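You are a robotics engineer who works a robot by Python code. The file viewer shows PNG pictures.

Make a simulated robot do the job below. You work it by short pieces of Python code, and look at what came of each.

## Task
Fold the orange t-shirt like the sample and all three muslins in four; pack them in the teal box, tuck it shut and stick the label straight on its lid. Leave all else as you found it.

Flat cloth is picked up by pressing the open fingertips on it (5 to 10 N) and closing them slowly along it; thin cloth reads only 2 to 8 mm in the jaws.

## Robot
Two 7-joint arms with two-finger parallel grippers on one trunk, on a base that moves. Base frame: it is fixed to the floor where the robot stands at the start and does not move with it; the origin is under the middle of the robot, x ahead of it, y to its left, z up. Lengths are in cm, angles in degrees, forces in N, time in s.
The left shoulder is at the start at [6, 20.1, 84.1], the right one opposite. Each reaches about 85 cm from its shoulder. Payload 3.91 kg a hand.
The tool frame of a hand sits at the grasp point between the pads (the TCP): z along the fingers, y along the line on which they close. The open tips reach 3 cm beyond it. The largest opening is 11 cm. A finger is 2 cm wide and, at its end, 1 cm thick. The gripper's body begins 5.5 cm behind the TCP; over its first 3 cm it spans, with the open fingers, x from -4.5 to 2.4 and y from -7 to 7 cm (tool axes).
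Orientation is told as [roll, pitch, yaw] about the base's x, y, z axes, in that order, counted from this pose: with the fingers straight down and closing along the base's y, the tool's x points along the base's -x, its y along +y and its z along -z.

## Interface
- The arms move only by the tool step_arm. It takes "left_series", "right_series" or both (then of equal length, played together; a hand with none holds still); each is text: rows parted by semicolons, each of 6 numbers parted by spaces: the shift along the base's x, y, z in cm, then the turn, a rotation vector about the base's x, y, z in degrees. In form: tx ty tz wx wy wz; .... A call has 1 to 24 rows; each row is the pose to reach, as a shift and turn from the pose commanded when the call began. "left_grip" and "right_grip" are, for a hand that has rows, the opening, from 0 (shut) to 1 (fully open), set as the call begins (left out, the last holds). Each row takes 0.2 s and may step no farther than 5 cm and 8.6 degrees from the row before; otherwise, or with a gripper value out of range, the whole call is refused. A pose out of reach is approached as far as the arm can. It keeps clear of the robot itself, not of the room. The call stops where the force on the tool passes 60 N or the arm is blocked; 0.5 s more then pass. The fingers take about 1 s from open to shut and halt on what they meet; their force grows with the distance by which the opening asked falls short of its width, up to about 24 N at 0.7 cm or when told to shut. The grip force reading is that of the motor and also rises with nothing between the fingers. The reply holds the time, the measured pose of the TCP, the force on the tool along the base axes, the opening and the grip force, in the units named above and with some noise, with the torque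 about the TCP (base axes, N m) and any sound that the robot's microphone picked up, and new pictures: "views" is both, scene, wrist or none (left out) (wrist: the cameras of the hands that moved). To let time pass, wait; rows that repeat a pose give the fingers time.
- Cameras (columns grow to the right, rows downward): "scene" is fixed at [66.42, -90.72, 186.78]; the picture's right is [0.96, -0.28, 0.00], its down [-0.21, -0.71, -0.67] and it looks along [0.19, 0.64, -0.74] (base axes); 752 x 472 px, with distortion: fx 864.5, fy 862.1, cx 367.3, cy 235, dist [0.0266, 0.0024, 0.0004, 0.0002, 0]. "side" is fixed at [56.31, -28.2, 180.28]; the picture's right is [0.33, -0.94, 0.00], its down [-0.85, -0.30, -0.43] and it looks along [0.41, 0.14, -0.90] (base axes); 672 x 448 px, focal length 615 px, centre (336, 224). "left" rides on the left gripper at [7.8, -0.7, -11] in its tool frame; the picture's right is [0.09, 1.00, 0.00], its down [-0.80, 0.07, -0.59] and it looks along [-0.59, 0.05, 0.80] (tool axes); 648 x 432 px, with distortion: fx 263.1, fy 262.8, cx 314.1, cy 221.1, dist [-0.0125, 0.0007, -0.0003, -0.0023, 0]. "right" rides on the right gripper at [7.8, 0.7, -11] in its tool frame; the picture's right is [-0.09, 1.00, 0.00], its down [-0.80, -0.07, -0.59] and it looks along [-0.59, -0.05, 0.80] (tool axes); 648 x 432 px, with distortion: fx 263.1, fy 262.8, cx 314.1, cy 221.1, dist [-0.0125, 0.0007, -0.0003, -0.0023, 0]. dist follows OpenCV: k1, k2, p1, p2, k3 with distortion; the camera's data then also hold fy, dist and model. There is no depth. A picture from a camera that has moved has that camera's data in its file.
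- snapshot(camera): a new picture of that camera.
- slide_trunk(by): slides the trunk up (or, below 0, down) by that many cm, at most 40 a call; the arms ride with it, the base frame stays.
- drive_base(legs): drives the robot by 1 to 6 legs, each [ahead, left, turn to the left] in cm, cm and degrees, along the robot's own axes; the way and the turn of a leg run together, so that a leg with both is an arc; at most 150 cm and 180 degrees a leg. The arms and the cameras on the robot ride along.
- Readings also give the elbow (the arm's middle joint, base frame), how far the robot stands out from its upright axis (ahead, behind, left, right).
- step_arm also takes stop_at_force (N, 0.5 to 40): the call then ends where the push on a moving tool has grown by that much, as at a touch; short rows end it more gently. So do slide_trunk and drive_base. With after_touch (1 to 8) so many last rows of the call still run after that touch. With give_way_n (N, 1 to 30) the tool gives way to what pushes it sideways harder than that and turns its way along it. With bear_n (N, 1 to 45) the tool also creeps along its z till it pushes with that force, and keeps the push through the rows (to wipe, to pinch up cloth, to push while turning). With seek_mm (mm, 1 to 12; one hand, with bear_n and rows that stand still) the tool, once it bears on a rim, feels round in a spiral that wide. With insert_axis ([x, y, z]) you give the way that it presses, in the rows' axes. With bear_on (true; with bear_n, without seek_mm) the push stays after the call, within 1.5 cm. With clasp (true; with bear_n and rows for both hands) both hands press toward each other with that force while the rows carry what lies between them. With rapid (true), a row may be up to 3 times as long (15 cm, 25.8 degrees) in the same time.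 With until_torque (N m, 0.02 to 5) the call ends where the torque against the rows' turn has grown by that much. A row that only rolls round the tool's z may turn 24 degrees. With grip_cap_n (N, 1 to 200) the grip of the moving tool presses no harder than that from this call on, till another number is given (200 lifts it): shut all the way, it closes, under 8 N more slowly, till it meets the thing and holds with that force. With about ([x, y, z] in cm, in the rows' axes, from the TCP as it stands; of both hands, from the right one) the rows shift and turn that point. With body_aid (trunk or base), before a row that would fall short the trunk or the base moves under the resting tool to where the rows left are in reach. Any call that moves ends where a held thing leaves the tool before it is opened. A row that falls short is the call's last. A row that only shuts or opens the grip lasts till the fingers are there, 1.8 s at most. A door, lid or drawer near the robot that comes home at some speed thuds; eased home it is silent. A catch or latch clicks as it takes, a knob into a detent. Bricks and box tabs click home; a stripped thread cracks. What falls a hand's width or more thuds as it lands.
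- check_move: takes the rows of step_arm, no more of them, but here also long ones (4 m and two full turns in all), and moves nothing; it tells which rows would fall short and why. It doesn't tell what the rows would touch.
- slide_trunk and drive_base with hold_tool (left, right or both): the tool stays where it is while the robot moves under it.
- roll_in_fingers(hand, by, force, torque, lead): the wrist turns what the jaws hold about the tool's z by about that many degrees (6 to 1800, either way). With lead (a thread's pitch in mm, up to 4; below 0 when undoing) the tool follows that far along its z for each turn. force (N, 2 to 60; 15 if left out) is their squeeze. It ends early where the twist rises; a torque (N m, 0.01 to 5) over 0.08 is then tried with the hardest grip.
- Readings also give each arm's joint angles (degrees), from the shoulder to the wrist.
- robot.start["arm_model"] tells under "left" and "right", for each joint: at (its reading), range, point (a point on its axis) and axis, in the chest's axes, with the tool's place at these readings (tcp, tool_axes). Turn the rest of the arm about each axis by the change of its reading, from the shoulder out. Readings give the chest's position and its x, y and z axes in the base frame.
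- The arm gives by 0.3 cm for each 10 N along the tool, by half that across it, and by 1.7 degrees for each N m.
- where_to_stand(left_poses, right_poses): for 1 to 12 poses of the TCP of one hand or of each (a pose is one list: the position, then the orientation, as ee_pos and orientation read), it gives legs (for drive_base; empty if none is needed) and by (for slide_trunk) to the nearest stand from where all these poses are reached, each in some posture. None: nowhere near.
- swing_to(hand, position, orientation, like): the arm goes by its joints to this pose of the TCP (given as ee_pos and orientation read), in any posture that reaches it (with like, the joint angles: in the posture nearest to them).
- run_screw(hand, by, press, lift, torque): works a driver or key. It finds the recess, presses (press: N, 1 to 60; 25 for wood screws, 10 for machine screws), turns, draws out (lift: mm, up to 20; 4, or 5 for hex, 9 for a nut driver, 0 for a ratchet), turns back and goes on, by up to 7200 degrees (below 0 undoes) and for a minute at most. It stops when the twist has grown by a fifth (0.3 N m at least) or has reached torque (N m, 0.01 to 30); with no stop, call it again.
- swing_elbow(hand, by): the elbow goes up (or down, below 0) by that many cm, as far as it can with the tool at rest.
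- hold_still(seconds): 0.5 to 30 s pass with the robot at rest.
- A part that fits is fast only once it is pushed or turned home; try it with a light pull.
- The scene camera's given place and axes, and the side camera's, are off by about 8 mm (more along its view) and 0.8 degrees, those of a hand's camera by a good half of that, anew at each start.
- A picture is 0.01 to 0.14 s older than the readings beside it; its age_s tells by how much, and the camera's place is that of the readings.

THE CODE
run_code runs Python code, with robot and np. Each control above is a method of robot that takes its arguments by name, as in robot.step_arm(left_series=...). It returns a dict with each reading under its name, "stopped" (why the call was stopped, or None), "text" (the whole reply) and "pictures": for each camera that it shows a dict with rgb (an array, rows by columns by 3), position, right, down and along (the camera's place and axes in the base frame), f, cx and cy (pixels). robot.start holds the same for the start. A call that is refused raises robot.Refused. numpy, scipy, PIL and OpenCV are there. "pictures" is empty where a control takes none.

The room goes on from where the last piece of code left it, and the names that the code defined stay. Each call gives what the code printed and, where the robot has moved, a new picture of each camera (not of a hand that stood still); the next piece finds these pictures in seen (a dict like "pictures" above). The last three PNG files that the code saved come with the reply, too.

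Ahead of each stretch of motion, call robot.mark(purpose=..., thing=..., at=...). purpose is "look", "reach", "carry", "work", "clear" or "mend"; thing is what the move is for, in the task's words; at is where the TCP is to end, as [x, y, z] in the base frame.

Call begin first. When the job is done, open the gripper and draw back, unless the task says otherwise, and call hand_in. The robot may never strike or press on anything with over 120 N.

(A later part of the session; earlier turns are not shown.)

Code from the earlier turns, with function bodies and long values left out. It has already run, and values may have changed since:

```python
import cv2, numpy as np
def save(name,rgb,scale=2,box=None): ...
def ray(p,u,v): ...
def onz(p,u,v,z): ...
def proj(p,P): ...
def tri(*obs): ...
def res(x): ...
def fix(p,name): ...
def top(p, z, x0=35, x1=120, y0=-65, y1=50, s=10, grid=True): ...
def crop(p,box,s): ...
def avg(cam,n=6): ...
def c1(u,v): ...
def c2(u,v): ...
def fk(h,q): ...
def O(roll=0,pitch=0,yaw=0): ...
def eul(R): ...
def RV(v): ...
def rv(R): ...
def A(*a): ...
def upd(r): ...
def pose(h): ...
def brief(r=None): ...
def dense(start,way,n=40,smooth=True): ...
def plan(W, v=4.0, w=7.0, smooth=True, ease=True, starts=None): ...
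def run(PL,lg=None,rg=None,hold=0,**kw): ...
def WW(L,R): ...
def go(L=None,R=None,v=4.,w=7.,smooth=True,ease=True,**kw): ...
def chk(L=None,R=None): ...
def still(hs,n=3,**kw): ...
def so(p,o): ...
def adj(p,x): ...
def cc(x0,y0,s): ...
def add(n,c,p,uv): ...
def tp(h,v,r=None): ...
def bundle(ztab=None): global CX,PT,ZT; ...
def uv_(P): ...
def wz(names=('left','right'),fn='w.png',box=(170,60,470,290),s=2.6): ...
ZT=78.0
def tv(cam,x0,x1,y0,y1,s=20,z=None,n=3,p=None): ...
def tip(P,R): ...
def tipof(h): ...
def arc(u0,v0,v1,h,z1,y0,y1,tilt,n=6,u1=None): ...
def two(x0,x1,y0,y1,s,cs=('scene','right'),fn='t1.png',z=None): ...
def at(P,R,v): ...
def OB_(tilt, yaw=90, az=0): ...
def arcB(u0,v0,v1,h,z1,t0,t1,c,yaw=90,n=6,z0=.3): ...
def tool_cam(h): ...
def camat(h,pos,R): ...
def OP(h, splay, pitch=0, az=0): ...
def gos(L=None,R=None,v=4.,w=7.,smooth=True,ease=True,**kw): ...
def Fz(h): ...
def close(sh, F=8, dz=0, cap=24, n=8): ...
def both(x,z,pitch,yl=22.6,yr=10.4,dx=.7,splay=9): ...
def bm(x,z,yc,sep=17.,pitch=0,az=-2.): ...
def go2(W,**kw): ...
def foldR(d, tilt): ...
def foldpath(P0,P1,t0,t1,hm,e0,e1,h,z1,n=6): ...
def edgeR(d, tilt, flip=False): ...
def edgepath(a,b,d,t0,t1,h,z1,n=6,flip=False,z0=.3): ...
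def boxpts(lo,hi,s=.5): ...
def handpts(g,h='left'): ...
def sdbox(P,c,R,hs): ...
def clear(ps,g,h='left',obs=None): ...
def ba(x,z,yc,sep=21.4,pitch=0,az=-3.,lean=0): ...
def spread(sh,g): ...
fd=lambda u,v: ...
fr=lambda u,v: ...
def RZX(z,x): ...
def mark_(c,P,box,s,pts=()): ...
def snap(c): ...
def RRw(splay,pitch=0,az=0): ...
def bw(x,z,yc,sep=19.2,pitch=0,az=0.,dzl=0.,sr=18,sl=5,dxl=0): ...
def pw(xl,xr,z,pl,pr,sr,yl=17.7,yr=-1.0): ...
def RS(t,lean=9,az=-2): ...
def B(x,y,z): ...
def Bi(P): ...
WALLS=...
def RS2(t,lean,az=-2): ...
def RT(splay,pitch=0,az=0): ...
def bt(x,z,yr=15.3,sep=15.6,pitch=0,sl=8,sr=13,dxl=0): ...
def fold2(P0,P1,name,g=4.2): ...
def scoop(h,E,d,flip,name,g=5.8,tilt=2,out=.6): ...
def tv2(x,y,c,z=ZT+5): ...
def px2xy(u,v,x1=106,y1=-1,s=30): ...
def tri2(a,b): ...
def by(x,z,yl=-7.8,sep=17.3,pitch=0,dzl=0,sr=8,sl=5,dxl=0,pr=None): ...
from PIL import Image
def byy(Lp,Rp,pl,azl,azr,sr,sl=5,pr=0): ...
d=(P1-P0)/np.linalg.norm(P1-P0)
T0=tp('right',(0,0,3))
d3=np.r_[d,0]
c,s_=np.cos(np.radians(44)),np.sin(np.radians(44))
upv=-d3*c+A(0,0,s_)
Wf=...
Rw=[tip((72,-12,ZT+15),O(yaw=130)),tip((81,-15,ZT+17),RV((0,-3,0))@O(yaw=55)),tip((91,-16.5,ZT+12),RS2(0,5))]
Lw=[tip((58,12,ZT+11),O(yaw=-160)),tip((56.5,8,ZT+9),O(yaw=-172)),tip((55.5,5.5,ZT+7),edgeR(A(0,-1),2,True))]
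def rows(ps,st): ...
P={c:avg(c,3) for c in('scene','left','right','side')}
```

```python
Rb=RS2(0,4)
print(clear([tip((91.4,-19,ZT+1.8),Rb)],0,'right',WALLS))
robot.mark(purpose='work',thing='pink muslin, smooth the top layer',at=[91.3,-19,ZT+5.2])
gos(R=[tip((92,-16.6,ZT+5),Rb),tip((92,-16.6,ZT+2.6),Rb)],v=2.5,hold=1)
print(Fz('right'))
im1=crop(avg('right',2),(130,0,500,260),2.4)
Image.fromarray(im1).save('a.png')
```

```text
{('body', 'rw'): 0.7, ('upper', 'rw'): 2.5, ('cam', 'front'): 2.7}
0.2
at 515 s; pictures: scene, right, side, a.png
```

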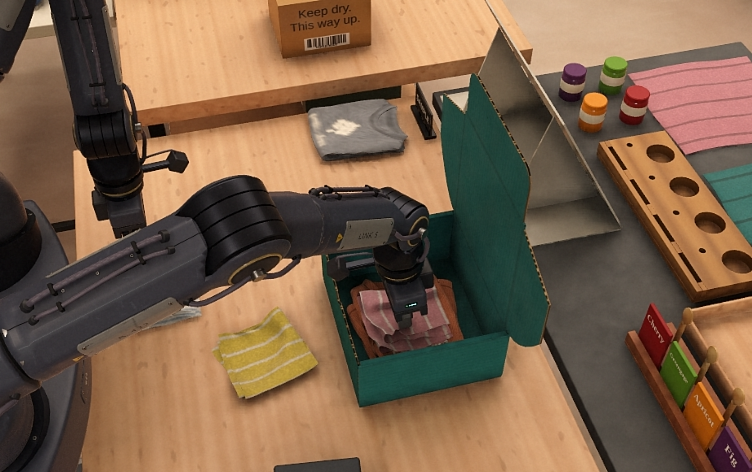

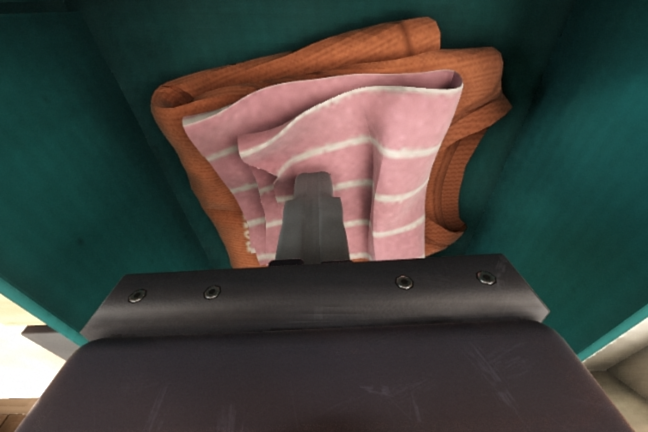

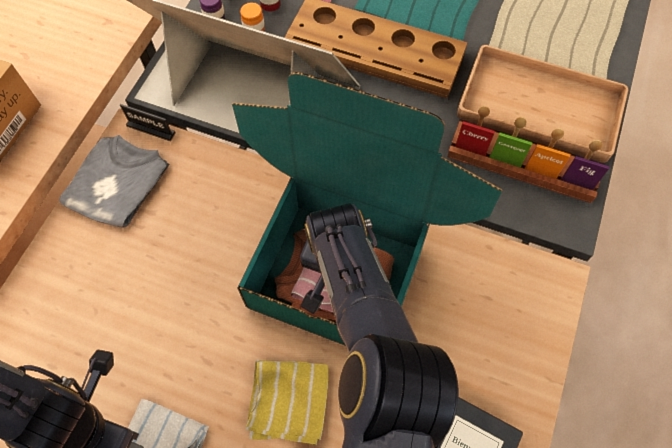

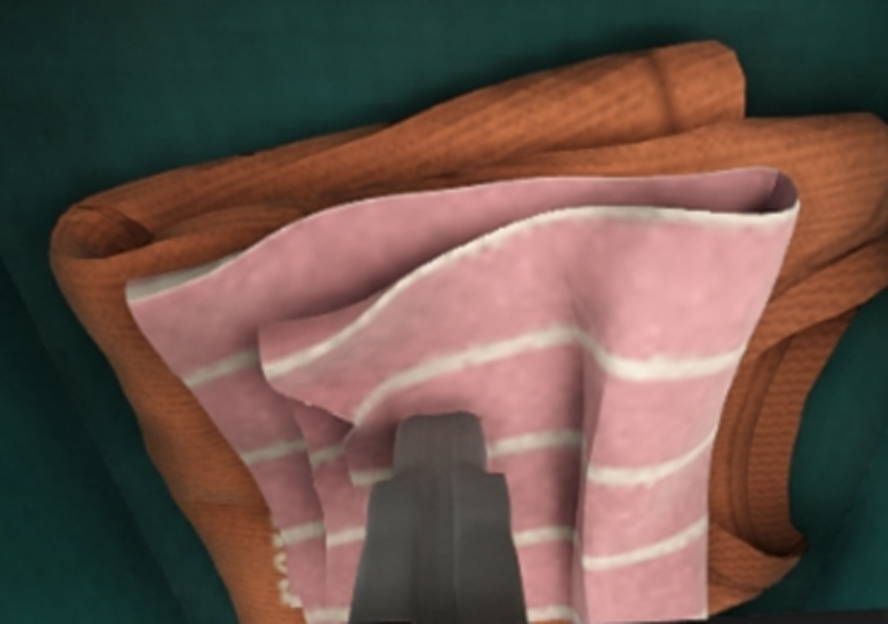

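```python
go(R=[tip((92,-16.7,ZT+2.3),Rb),tip((91.3,-19.0,ZT+2.3),Rb)],v=.7,smooth=False,ease=False,hold=1)
print(Fz('right'))
Image.fromarray(np.hstack([im1,crop(avg('right',2),(130,0,500,260),2.4)])).save('a.png')
```

```text
0.4
at 517 s; pictures: scene, right, side, a.png
```

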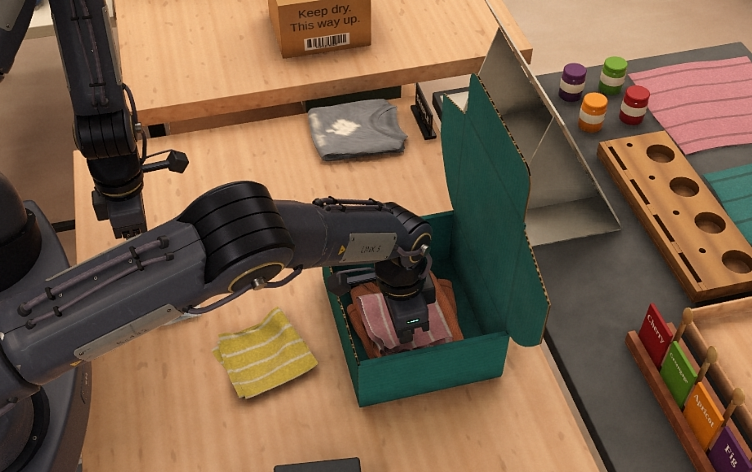

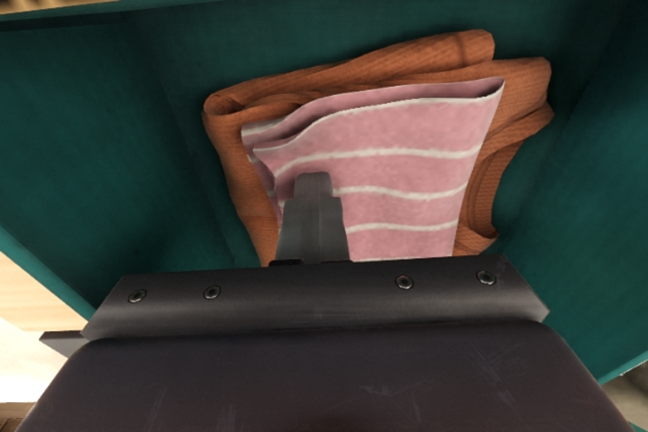

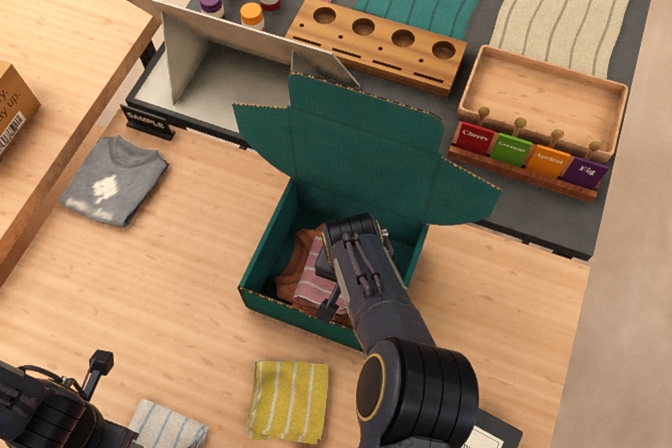

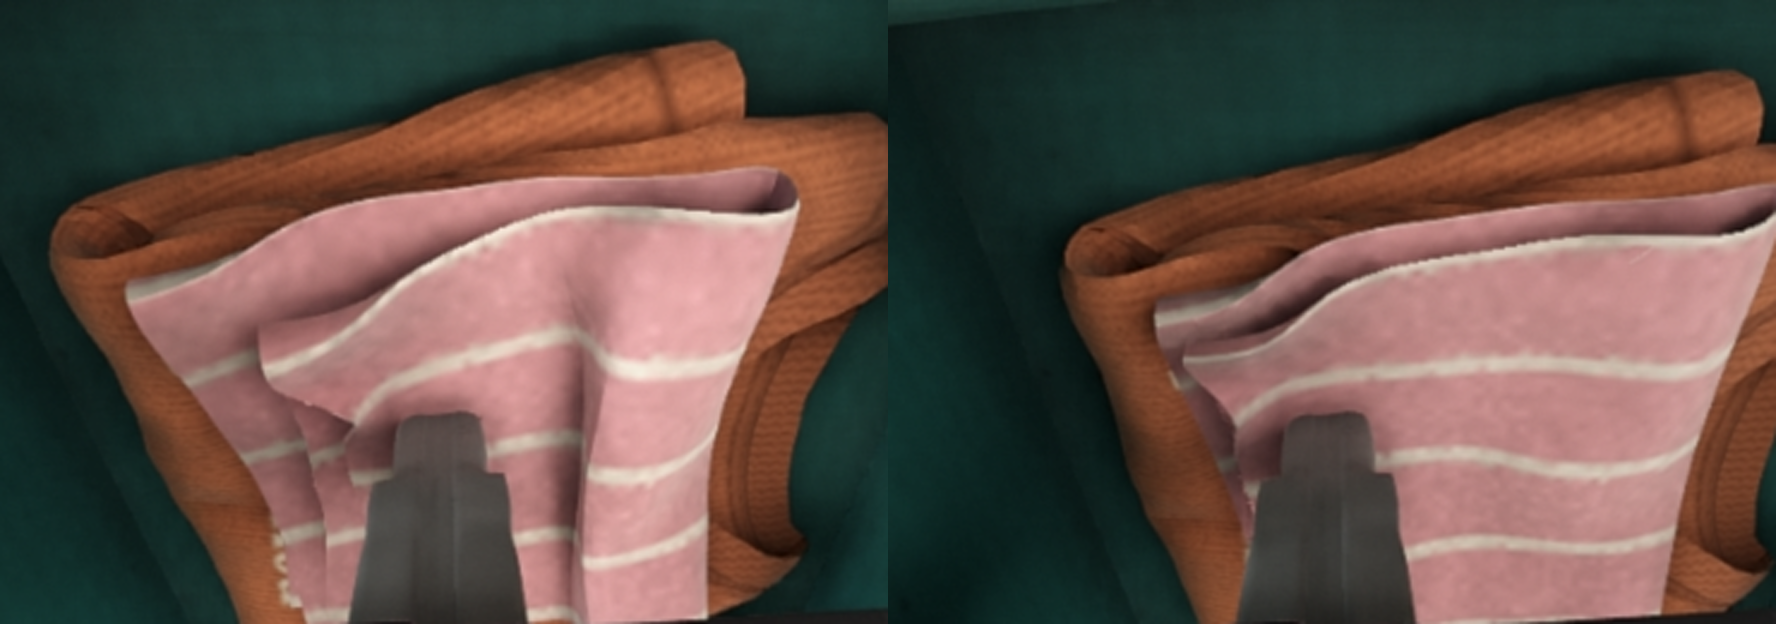

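```python
E=A(72.8,-20.4);dY=A(-.212,.977);aY=E+dY*2.3;Re=edgeR(dY,2,True)
robot.mark(purpose='reach',thing='yellow muslin',at=[aY[0],aY[1],ZT+3])
Rw=[tip((91.3,-18.9,ZT+5),Rb),tip((89.5,-18.5,ZT+12),Rb),tip((83,-18.2,ZT+14.5),RS2(0,2,3)),tip((75.5,-18.1,ZT+12),Re),tip((*aY,ZT+6),Re)]
print(clear(plan({'right':Rw})['right'],5.8,'right',WALLS))
chk(R=Rw+[tip((*aY,ZT+.1),Re)])
go(R=Rw[:1],v=2.5)
gos(R=Rw[1:],rg=5.8)
brief()
P={c:avg(c,3) for c in('scene','right','side')}
Image.fromarray(np.hstack([tv(c,60,105,-28,-2,s=20,z=ZT+z,p=P[c]) for c,z in(('scene',3.3),('side',3.3),('right',.6))])).save('t1.png')
```

```text
{('body', 'rw'): 2.5}
every row is in reach
t 519.5 stopped: None
  l [55.57, 5.59, 88.01] [2.1, -0.2, 179.8] F [-0.5, -0.4, -0.1] gap 5.78 gf 0.1 elb [56.5, 20.2, 136.5]
  r [72.23, -18.26, 86.89] [2.3, 0.0, 12.3] F [0.3, -0.1, -0.2] gap 5.82 gf 0.1 elb [63.4, -32.8, 134.1]
  > right joints allow a turn about the tool's z of: [210.0, -230.0]
at 520 s; pictures: scene, right, side, t1.png
```

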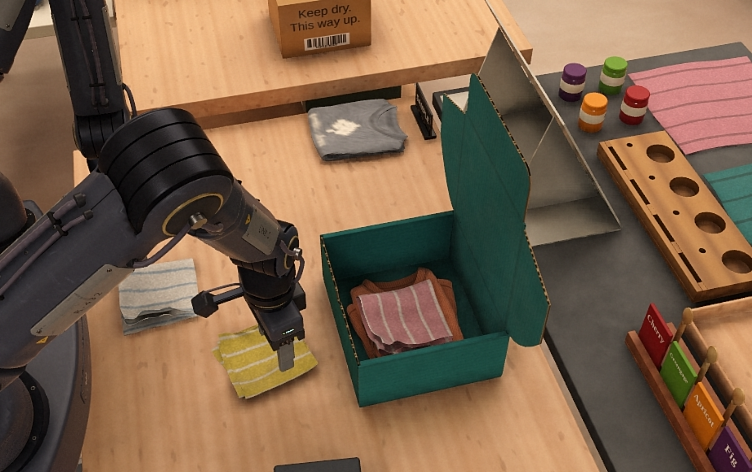

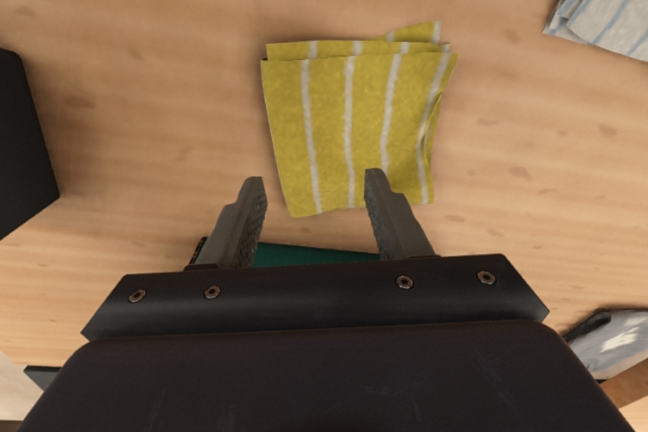

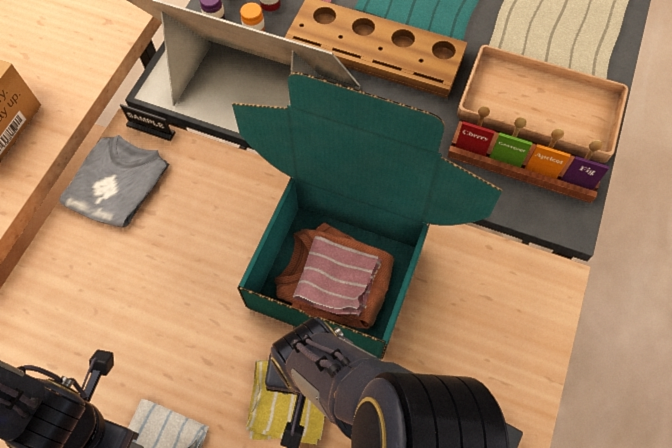

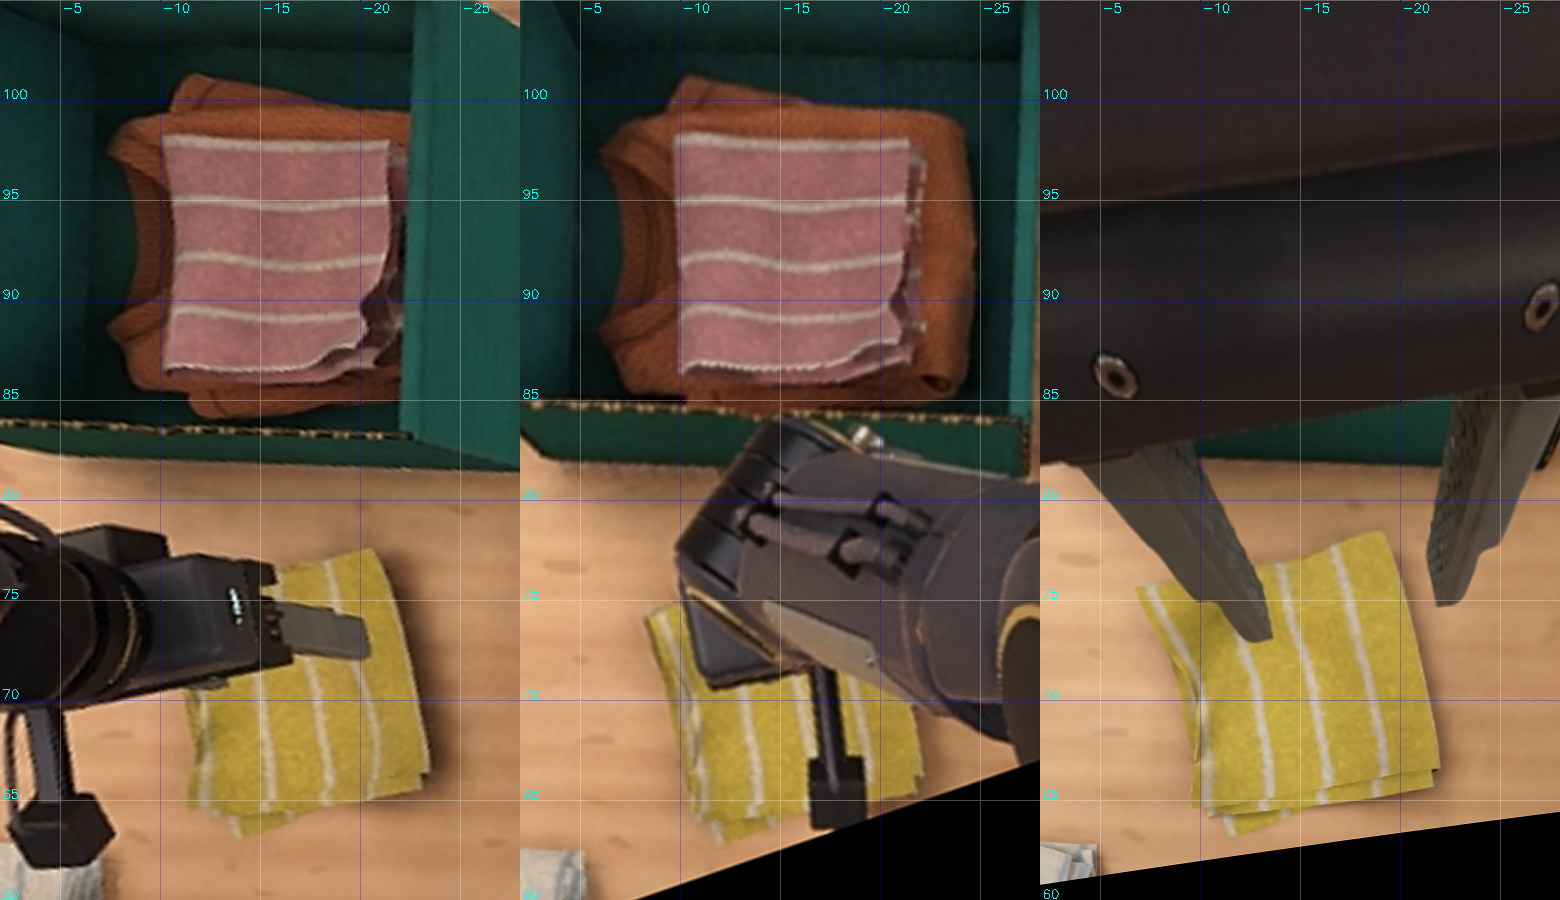

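```python
Re,dY=scoop('right',A(72.6,-20.55),dY,True,'yellow muslin')
T0=tp('right',(0,0,3))
robot.mark(purpose='carry',thing='yellow muslin',at=[92,-17,ZT+8])
go(R=[tip(T0+A(0,0,3.2)+np.r_[dY,0]*.8,Re)],rg=0,grip_cap_n=200,v=1.5,hold=2)
brief()
```

```text
press 0.7
press 4.0
t 523.5 stopped: None
  l [55.55, 5.6, 88.0] [2.1, -0.2, 179.8] F [-0.5, -0.4, -0.2] gap 5.78 gf 0.0 elb [56.5, 20.2, 136.4]
  r [71.69, -15.93, 81.21] [2.2, -0.3, 12.3] F [0.8, -0.7, 10.2] gap 1.18 gf 20.2 elb [65.2, -28.4, 130.0]
  > right joints allow a turn about the tool's z of: [210.0, -240.0]
t 524.8 stopped: None
  l [55.57, 5.6, 88.02] [2.1, -0.2, 179.8] F [-0.5, -0.5, -0.3] gap 5.78 gf 0.1 elb [56.4, 20.2, 136.5]
  r [71.47, -15.18, 84.08] [1.7, 0.1, 12.3] F [0.5, -0.4, -0.1] gap 0.29 gf 24.2 elb [64.2, -29.2, 132.0]
  > right joints allow a turn about the tool's z of: [210.0, -240.0]
at 525 s; pictures: scene, right, side, a.png
```

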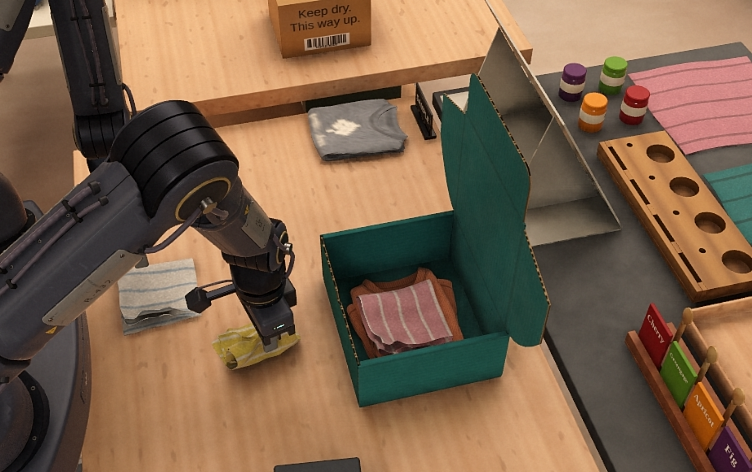

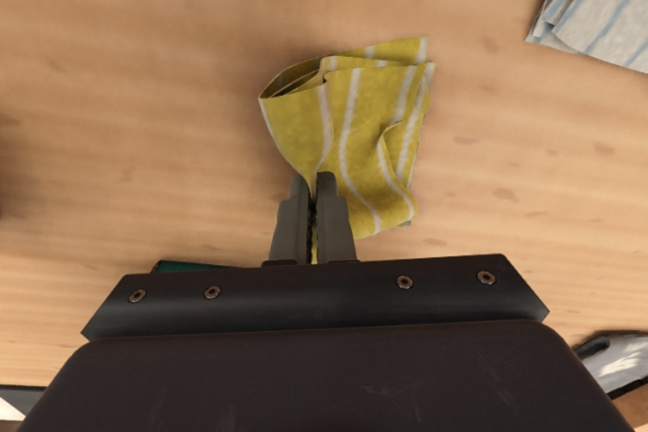

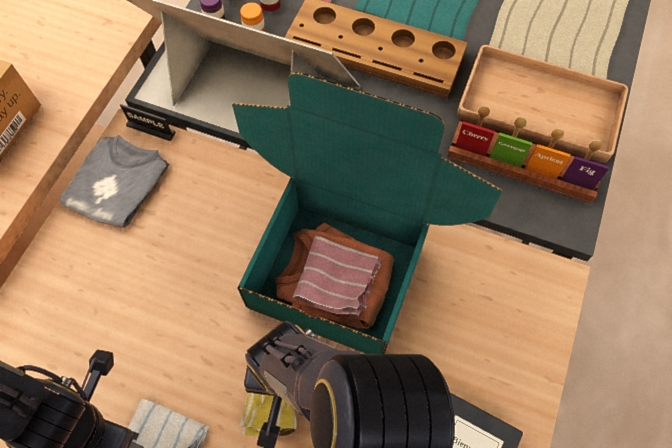

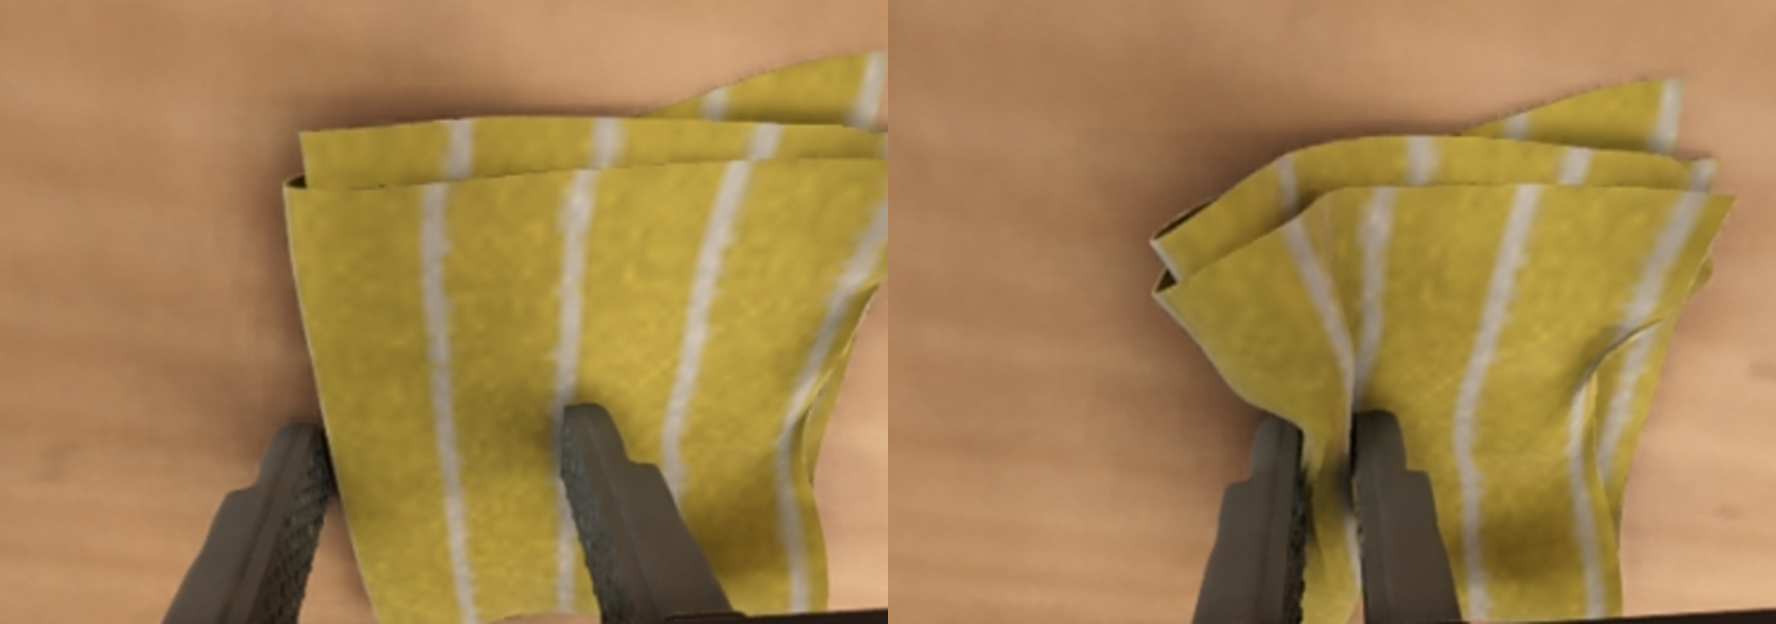

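```python
pr=avg('right',6);sc=avg('scene',6);pl=avg('left',6);sd=avg('side',6)
Image.fromarray(np.hstack([crop(pr,(240,20,450,280),3.5),cv2.resize(crop(sc,(200,290,320,390),8),(1092,910))])).save('a.png')
Image.fromarray(np.hstack([crop(pl,(500,0,648,120),6),crop(sd,(220,358,320,448),8)])).save('b.png')
print([robot.snapshot(camera='right').get('right_finger_gap') for _ in range(3)])
```

```text
[None, None, None]
at 525 s; pictures: a.png, b.png
```

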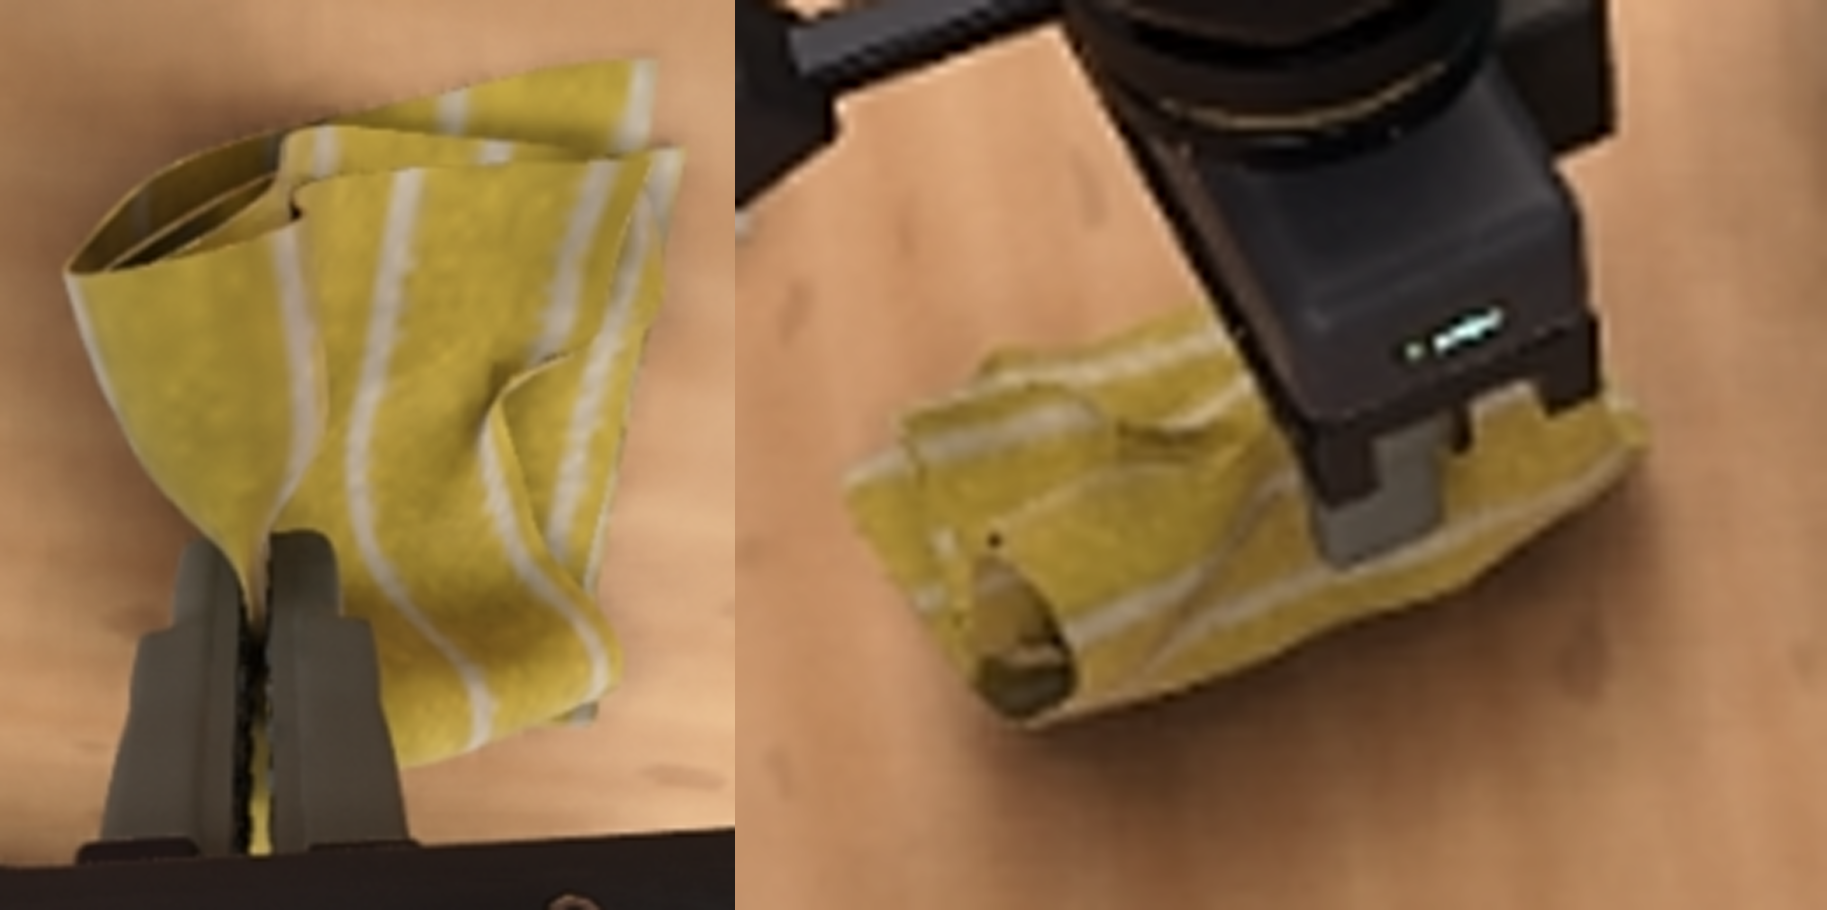

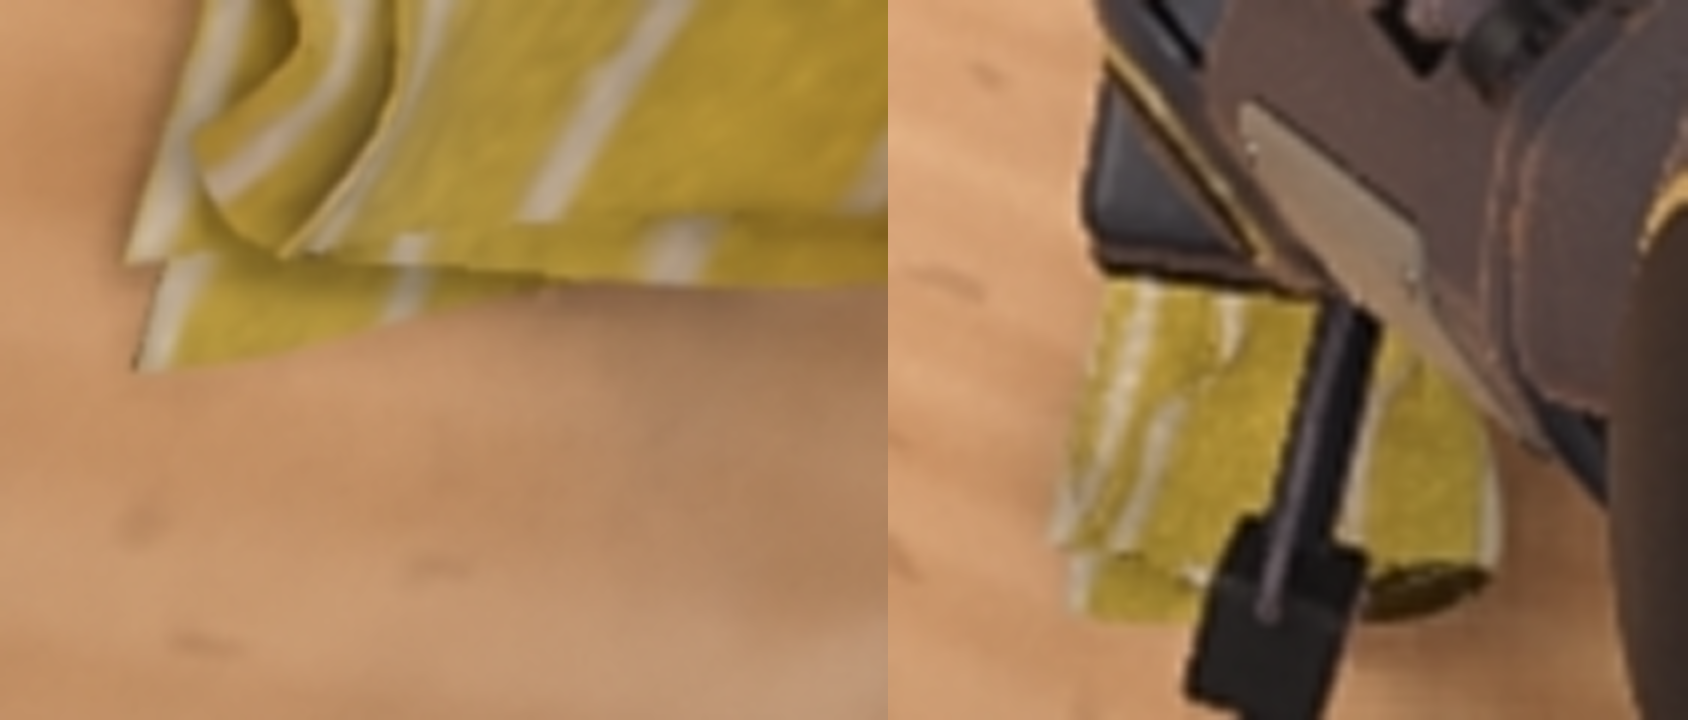

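```python
robot.mark(purpose='mend',thing='yellow muslin, deeper grip',at=[72.1,-17.6,ZT+3])
d3=np.r_[dY,0];Tc=A(T0[0],T0[1],ZT+.95)
go(R=[tip(Tc,Re)],v=1.5,hold=1);print(Fz('right'))
upd(robot.step_arm(right_series='; '.join('%.3f %.3f 0 0 0 0'%tuple(-dY*2.2*f) for f in(.2,.55,.9,1,1,1)),right_grip=7.2/11))
brief()
pr=avg('right',4);sc=avg('scene',4)
Image.fromarray(np.hstack([crop(pr,(170,0,500,260),3),cv2.resize(crop(sc,(200,290,330,410),6.5),(845,780))])).save('a.png')
```

```text
7.0
t 527.1 stopped: None
  l [55.57, 5.59, 88.02] [2.1, -0.2, 179.8] F [-0.4, -0.4, -0.2] gap 5.78 gf 0.1 elb [56.4, 20.2, 136.5]
  r [72.2, -18.03, 81.89] [2.1, 0.1, 12.1] F [0.4, 0.1, -0.2] gap 7.21 gf 0.1 elb [65.3, -30.6, 130.5]
  > right joints allow a turn about the tool's z of: [210.0, -240.0]
at 527 s; pictures: scene, right, side, a.png
```

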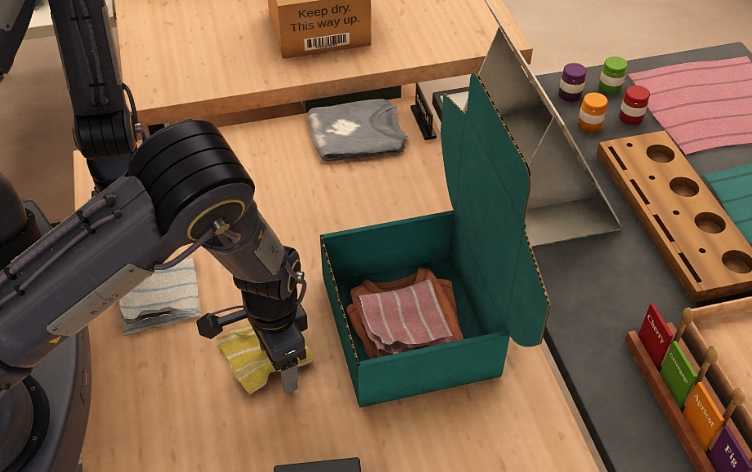

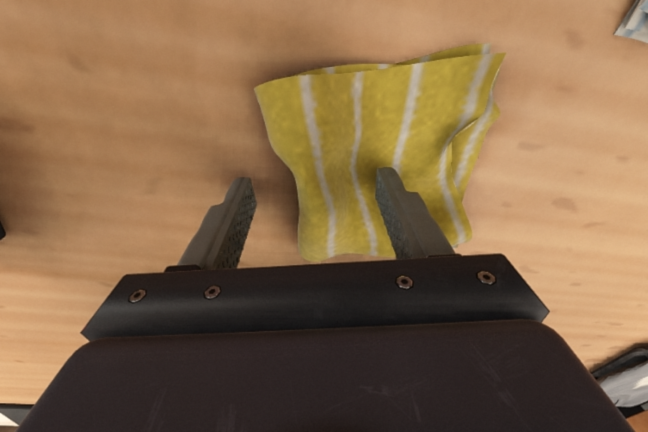

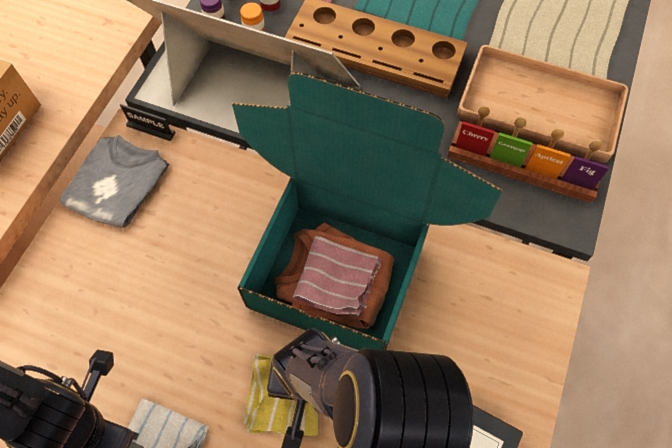

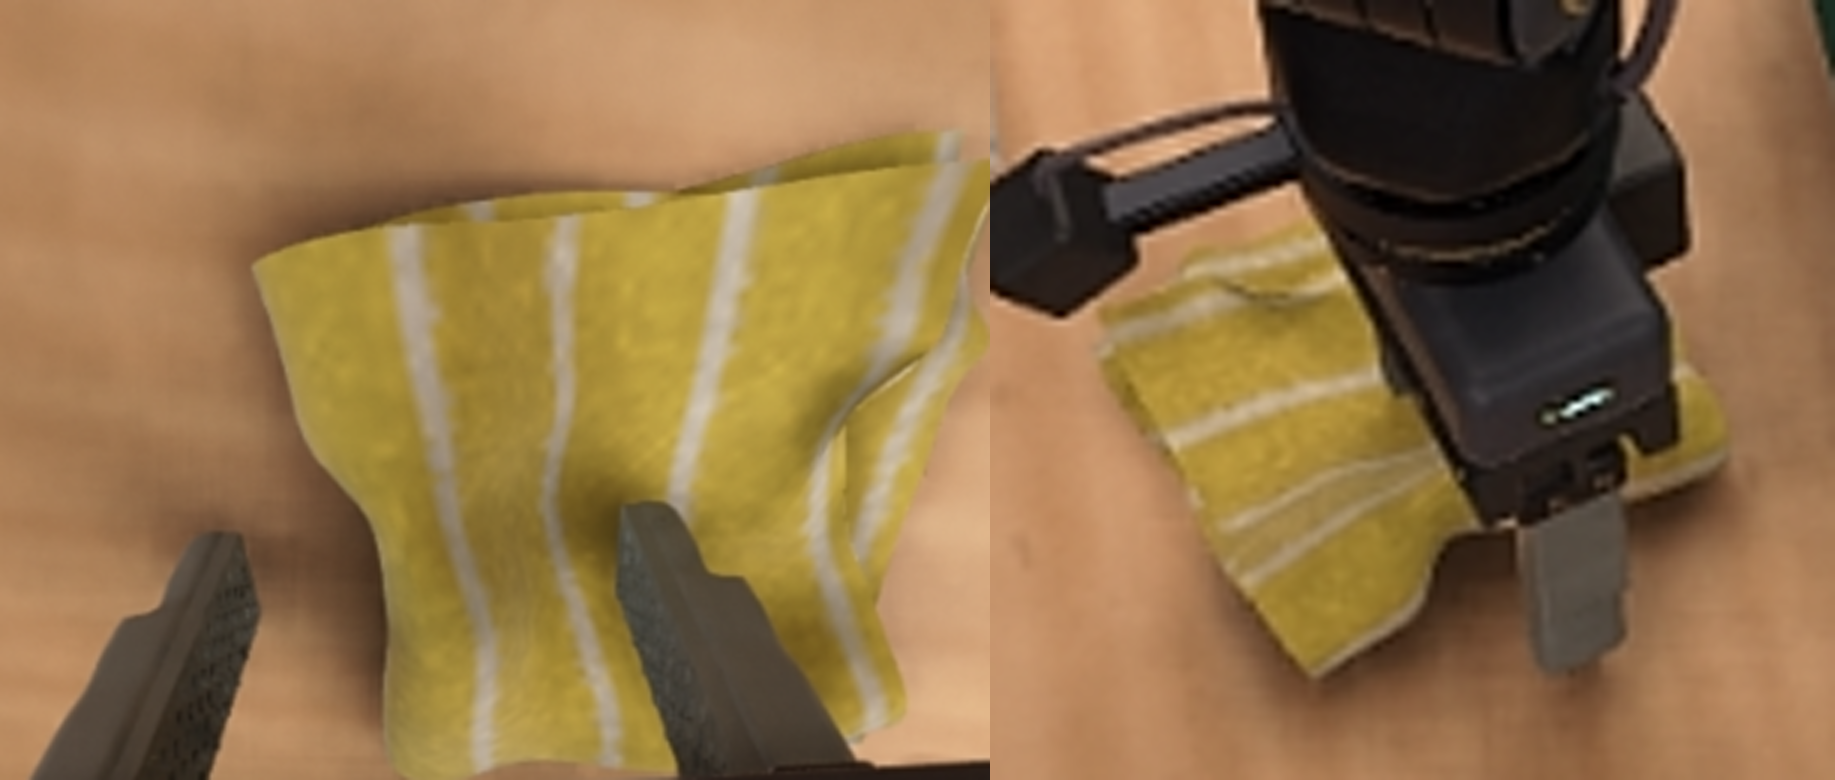

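```python
T1=tp('right',(0,0,3))
go(R=[tip((T1[0],T1[1],ZT+.12),Re)],hold=1,v=1);print(Fz('right'))
im1=crop(avg('right',2),(170,0,500,260),2);
close({'right':dY*3.0},F=6.5,n=10);brief()
im2=crop(avg('right',2),(170,0,500,260),2)
T0=tp('right',(0,0,3))
go(R=[tip(T0+A(0,0,3.2)+np.r_[dY,0]*.5,Re)],v=1.5,hold=2)
brief()
Image.fromarray(np.hstack([im1,im2,crop(avg('right',2),(170,0,500,260),2)])).save('a.png')
Image.fromarray(crop(avg('scene',4),(200,290,330,410),6.5)).save('b.png')
```

```text
4.1
t 529.9 stopped: None
  l [55.56, 5.58, 88.01] [2.1, -0.2, 179.8] F [-0.6, -0.6, -0.2] gap 5.78 gf 0.1 elb [56.4, 20.2, 136.5]
  r [71.56, -15.13, 81.21] [1.9, -0.1, 12.1] F [0.7, -2.2, 7.5] gap 0.31 gf 24.3 elb [65.1, -27.9, 129.9]
  > right joints allow a turn about the tool's z of: [210.0, -240.0]
t 531.2 stopped: None
  l [55.57, 5.6, 88.02] [2.1, -0.2, 179.8] F [-0.6, -0.5, -0.3] gap 5.78 gf 0.1 elb [56.4, 20.2, 136.5]
  r [71.4, -14.6, 84.13] [2.0, 0.0, 12.1] F [0.2, 0.0, -0.1] gap 0.29 gf 23.3 elb [64.1, -28.7, 132.0]
  > right joints allow a turn about the tool's z of: [210.0, -240.0]
at 531 s; pictures: scene, right, side, a.png, b.png
```

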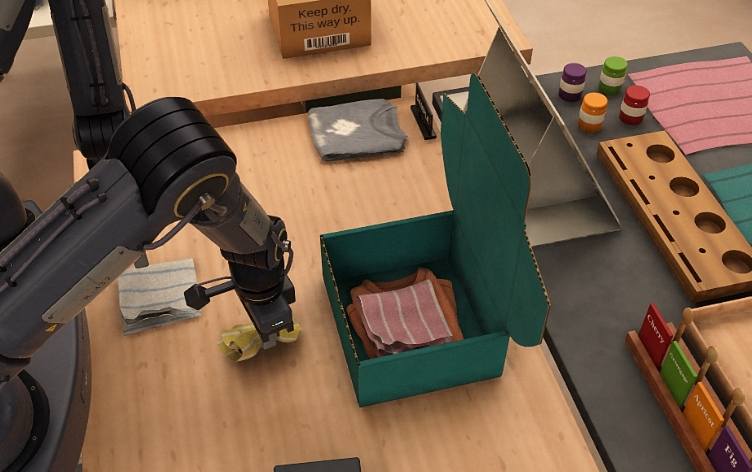

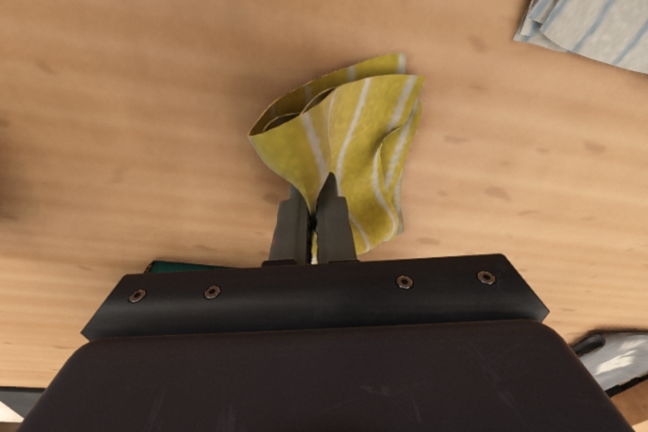

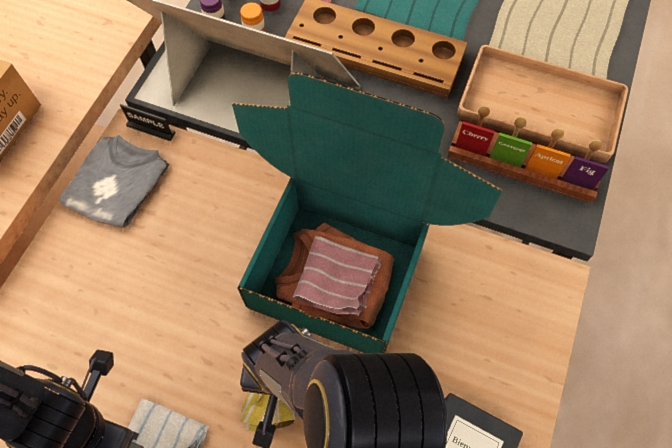

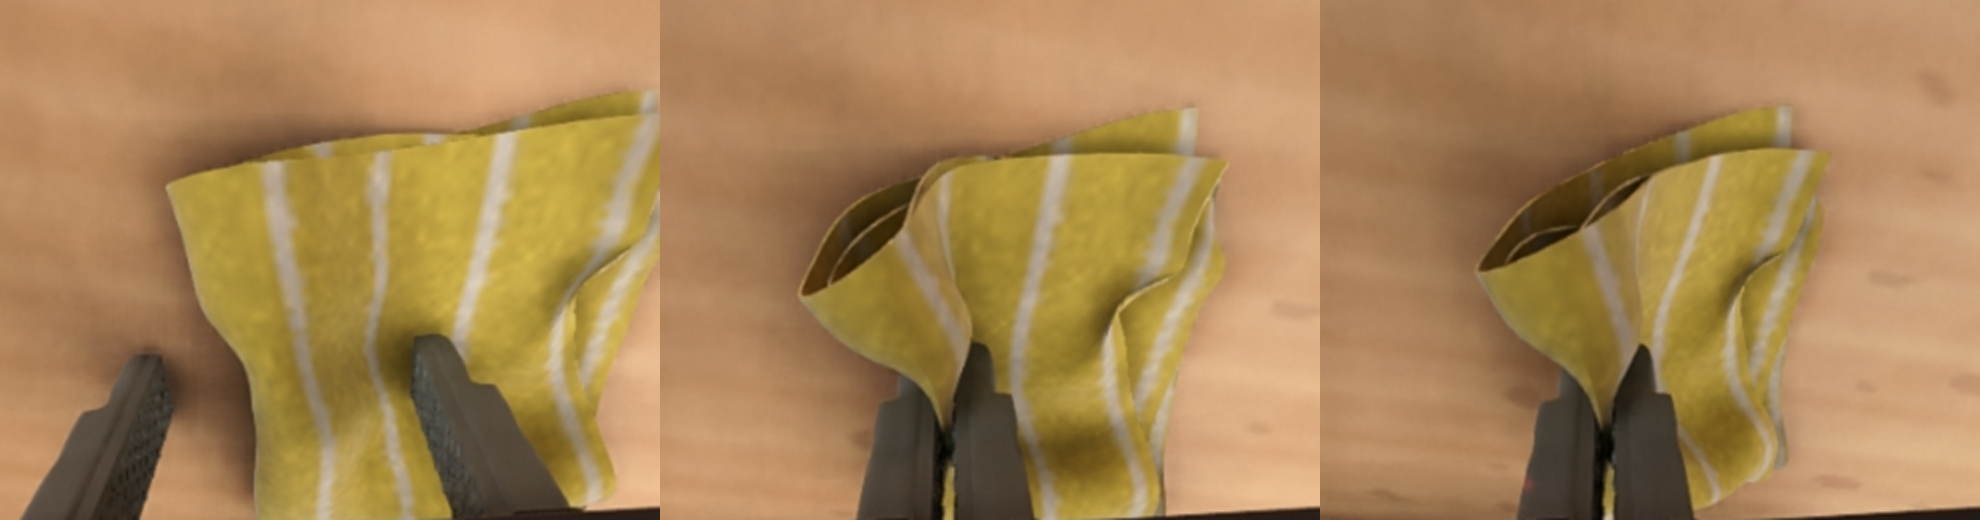

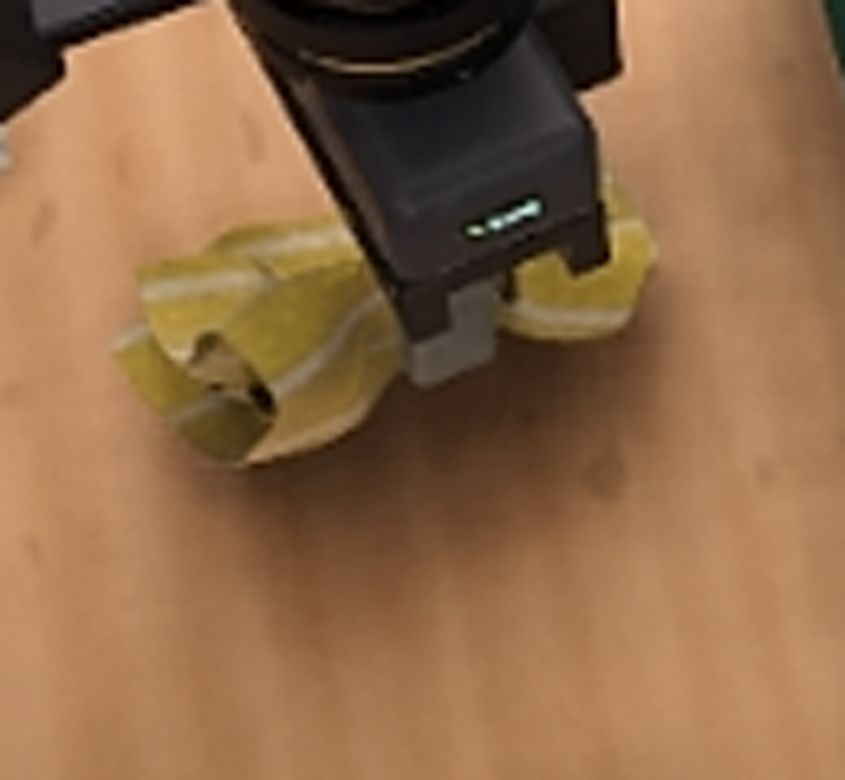

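```python
robot.mark(purpose='carry',thing='yellow muslin',at=[92,-17,ZT+8])
T0=tp('right',(0,0,3))
gos(R=[tip(T0+d3*1.5+A(0,0,4),Re),tip(T0+d3*3.5+A(0.5,0,9),RS2(3,0,10))],v=2.2,rg=0,grip_cap_n=200,hold=1)
brief()
Image.fromarray(np.hstack([crop(avg('right',3),(170,0,500,260),3),cv2.resize(crop(avg('scene',4),(190,250,320,370),6.5),(845,780))])).save('a.png')
```

```text
t 533.0 stopped: None
  l [55.57, 5.6, 88.01] [2.1, -0.2, 179.8] F [-0.6, -0.6, -0.3] gap 5.78 gf 0.0 elb [56.4, 20.2, 136.5]
  r [71.16, -11.24, 93.19] [3.0, 0.0, 10.1] F [0.2, -0.3, -0.4] gap 0.29 gf 23.7 elb [60.8, -30.7, 136.8]
  > right joints allow a turn about the tool's z of: [200.0, -240.0]
at 534 s; pictures: scene, right, side, a.png
```

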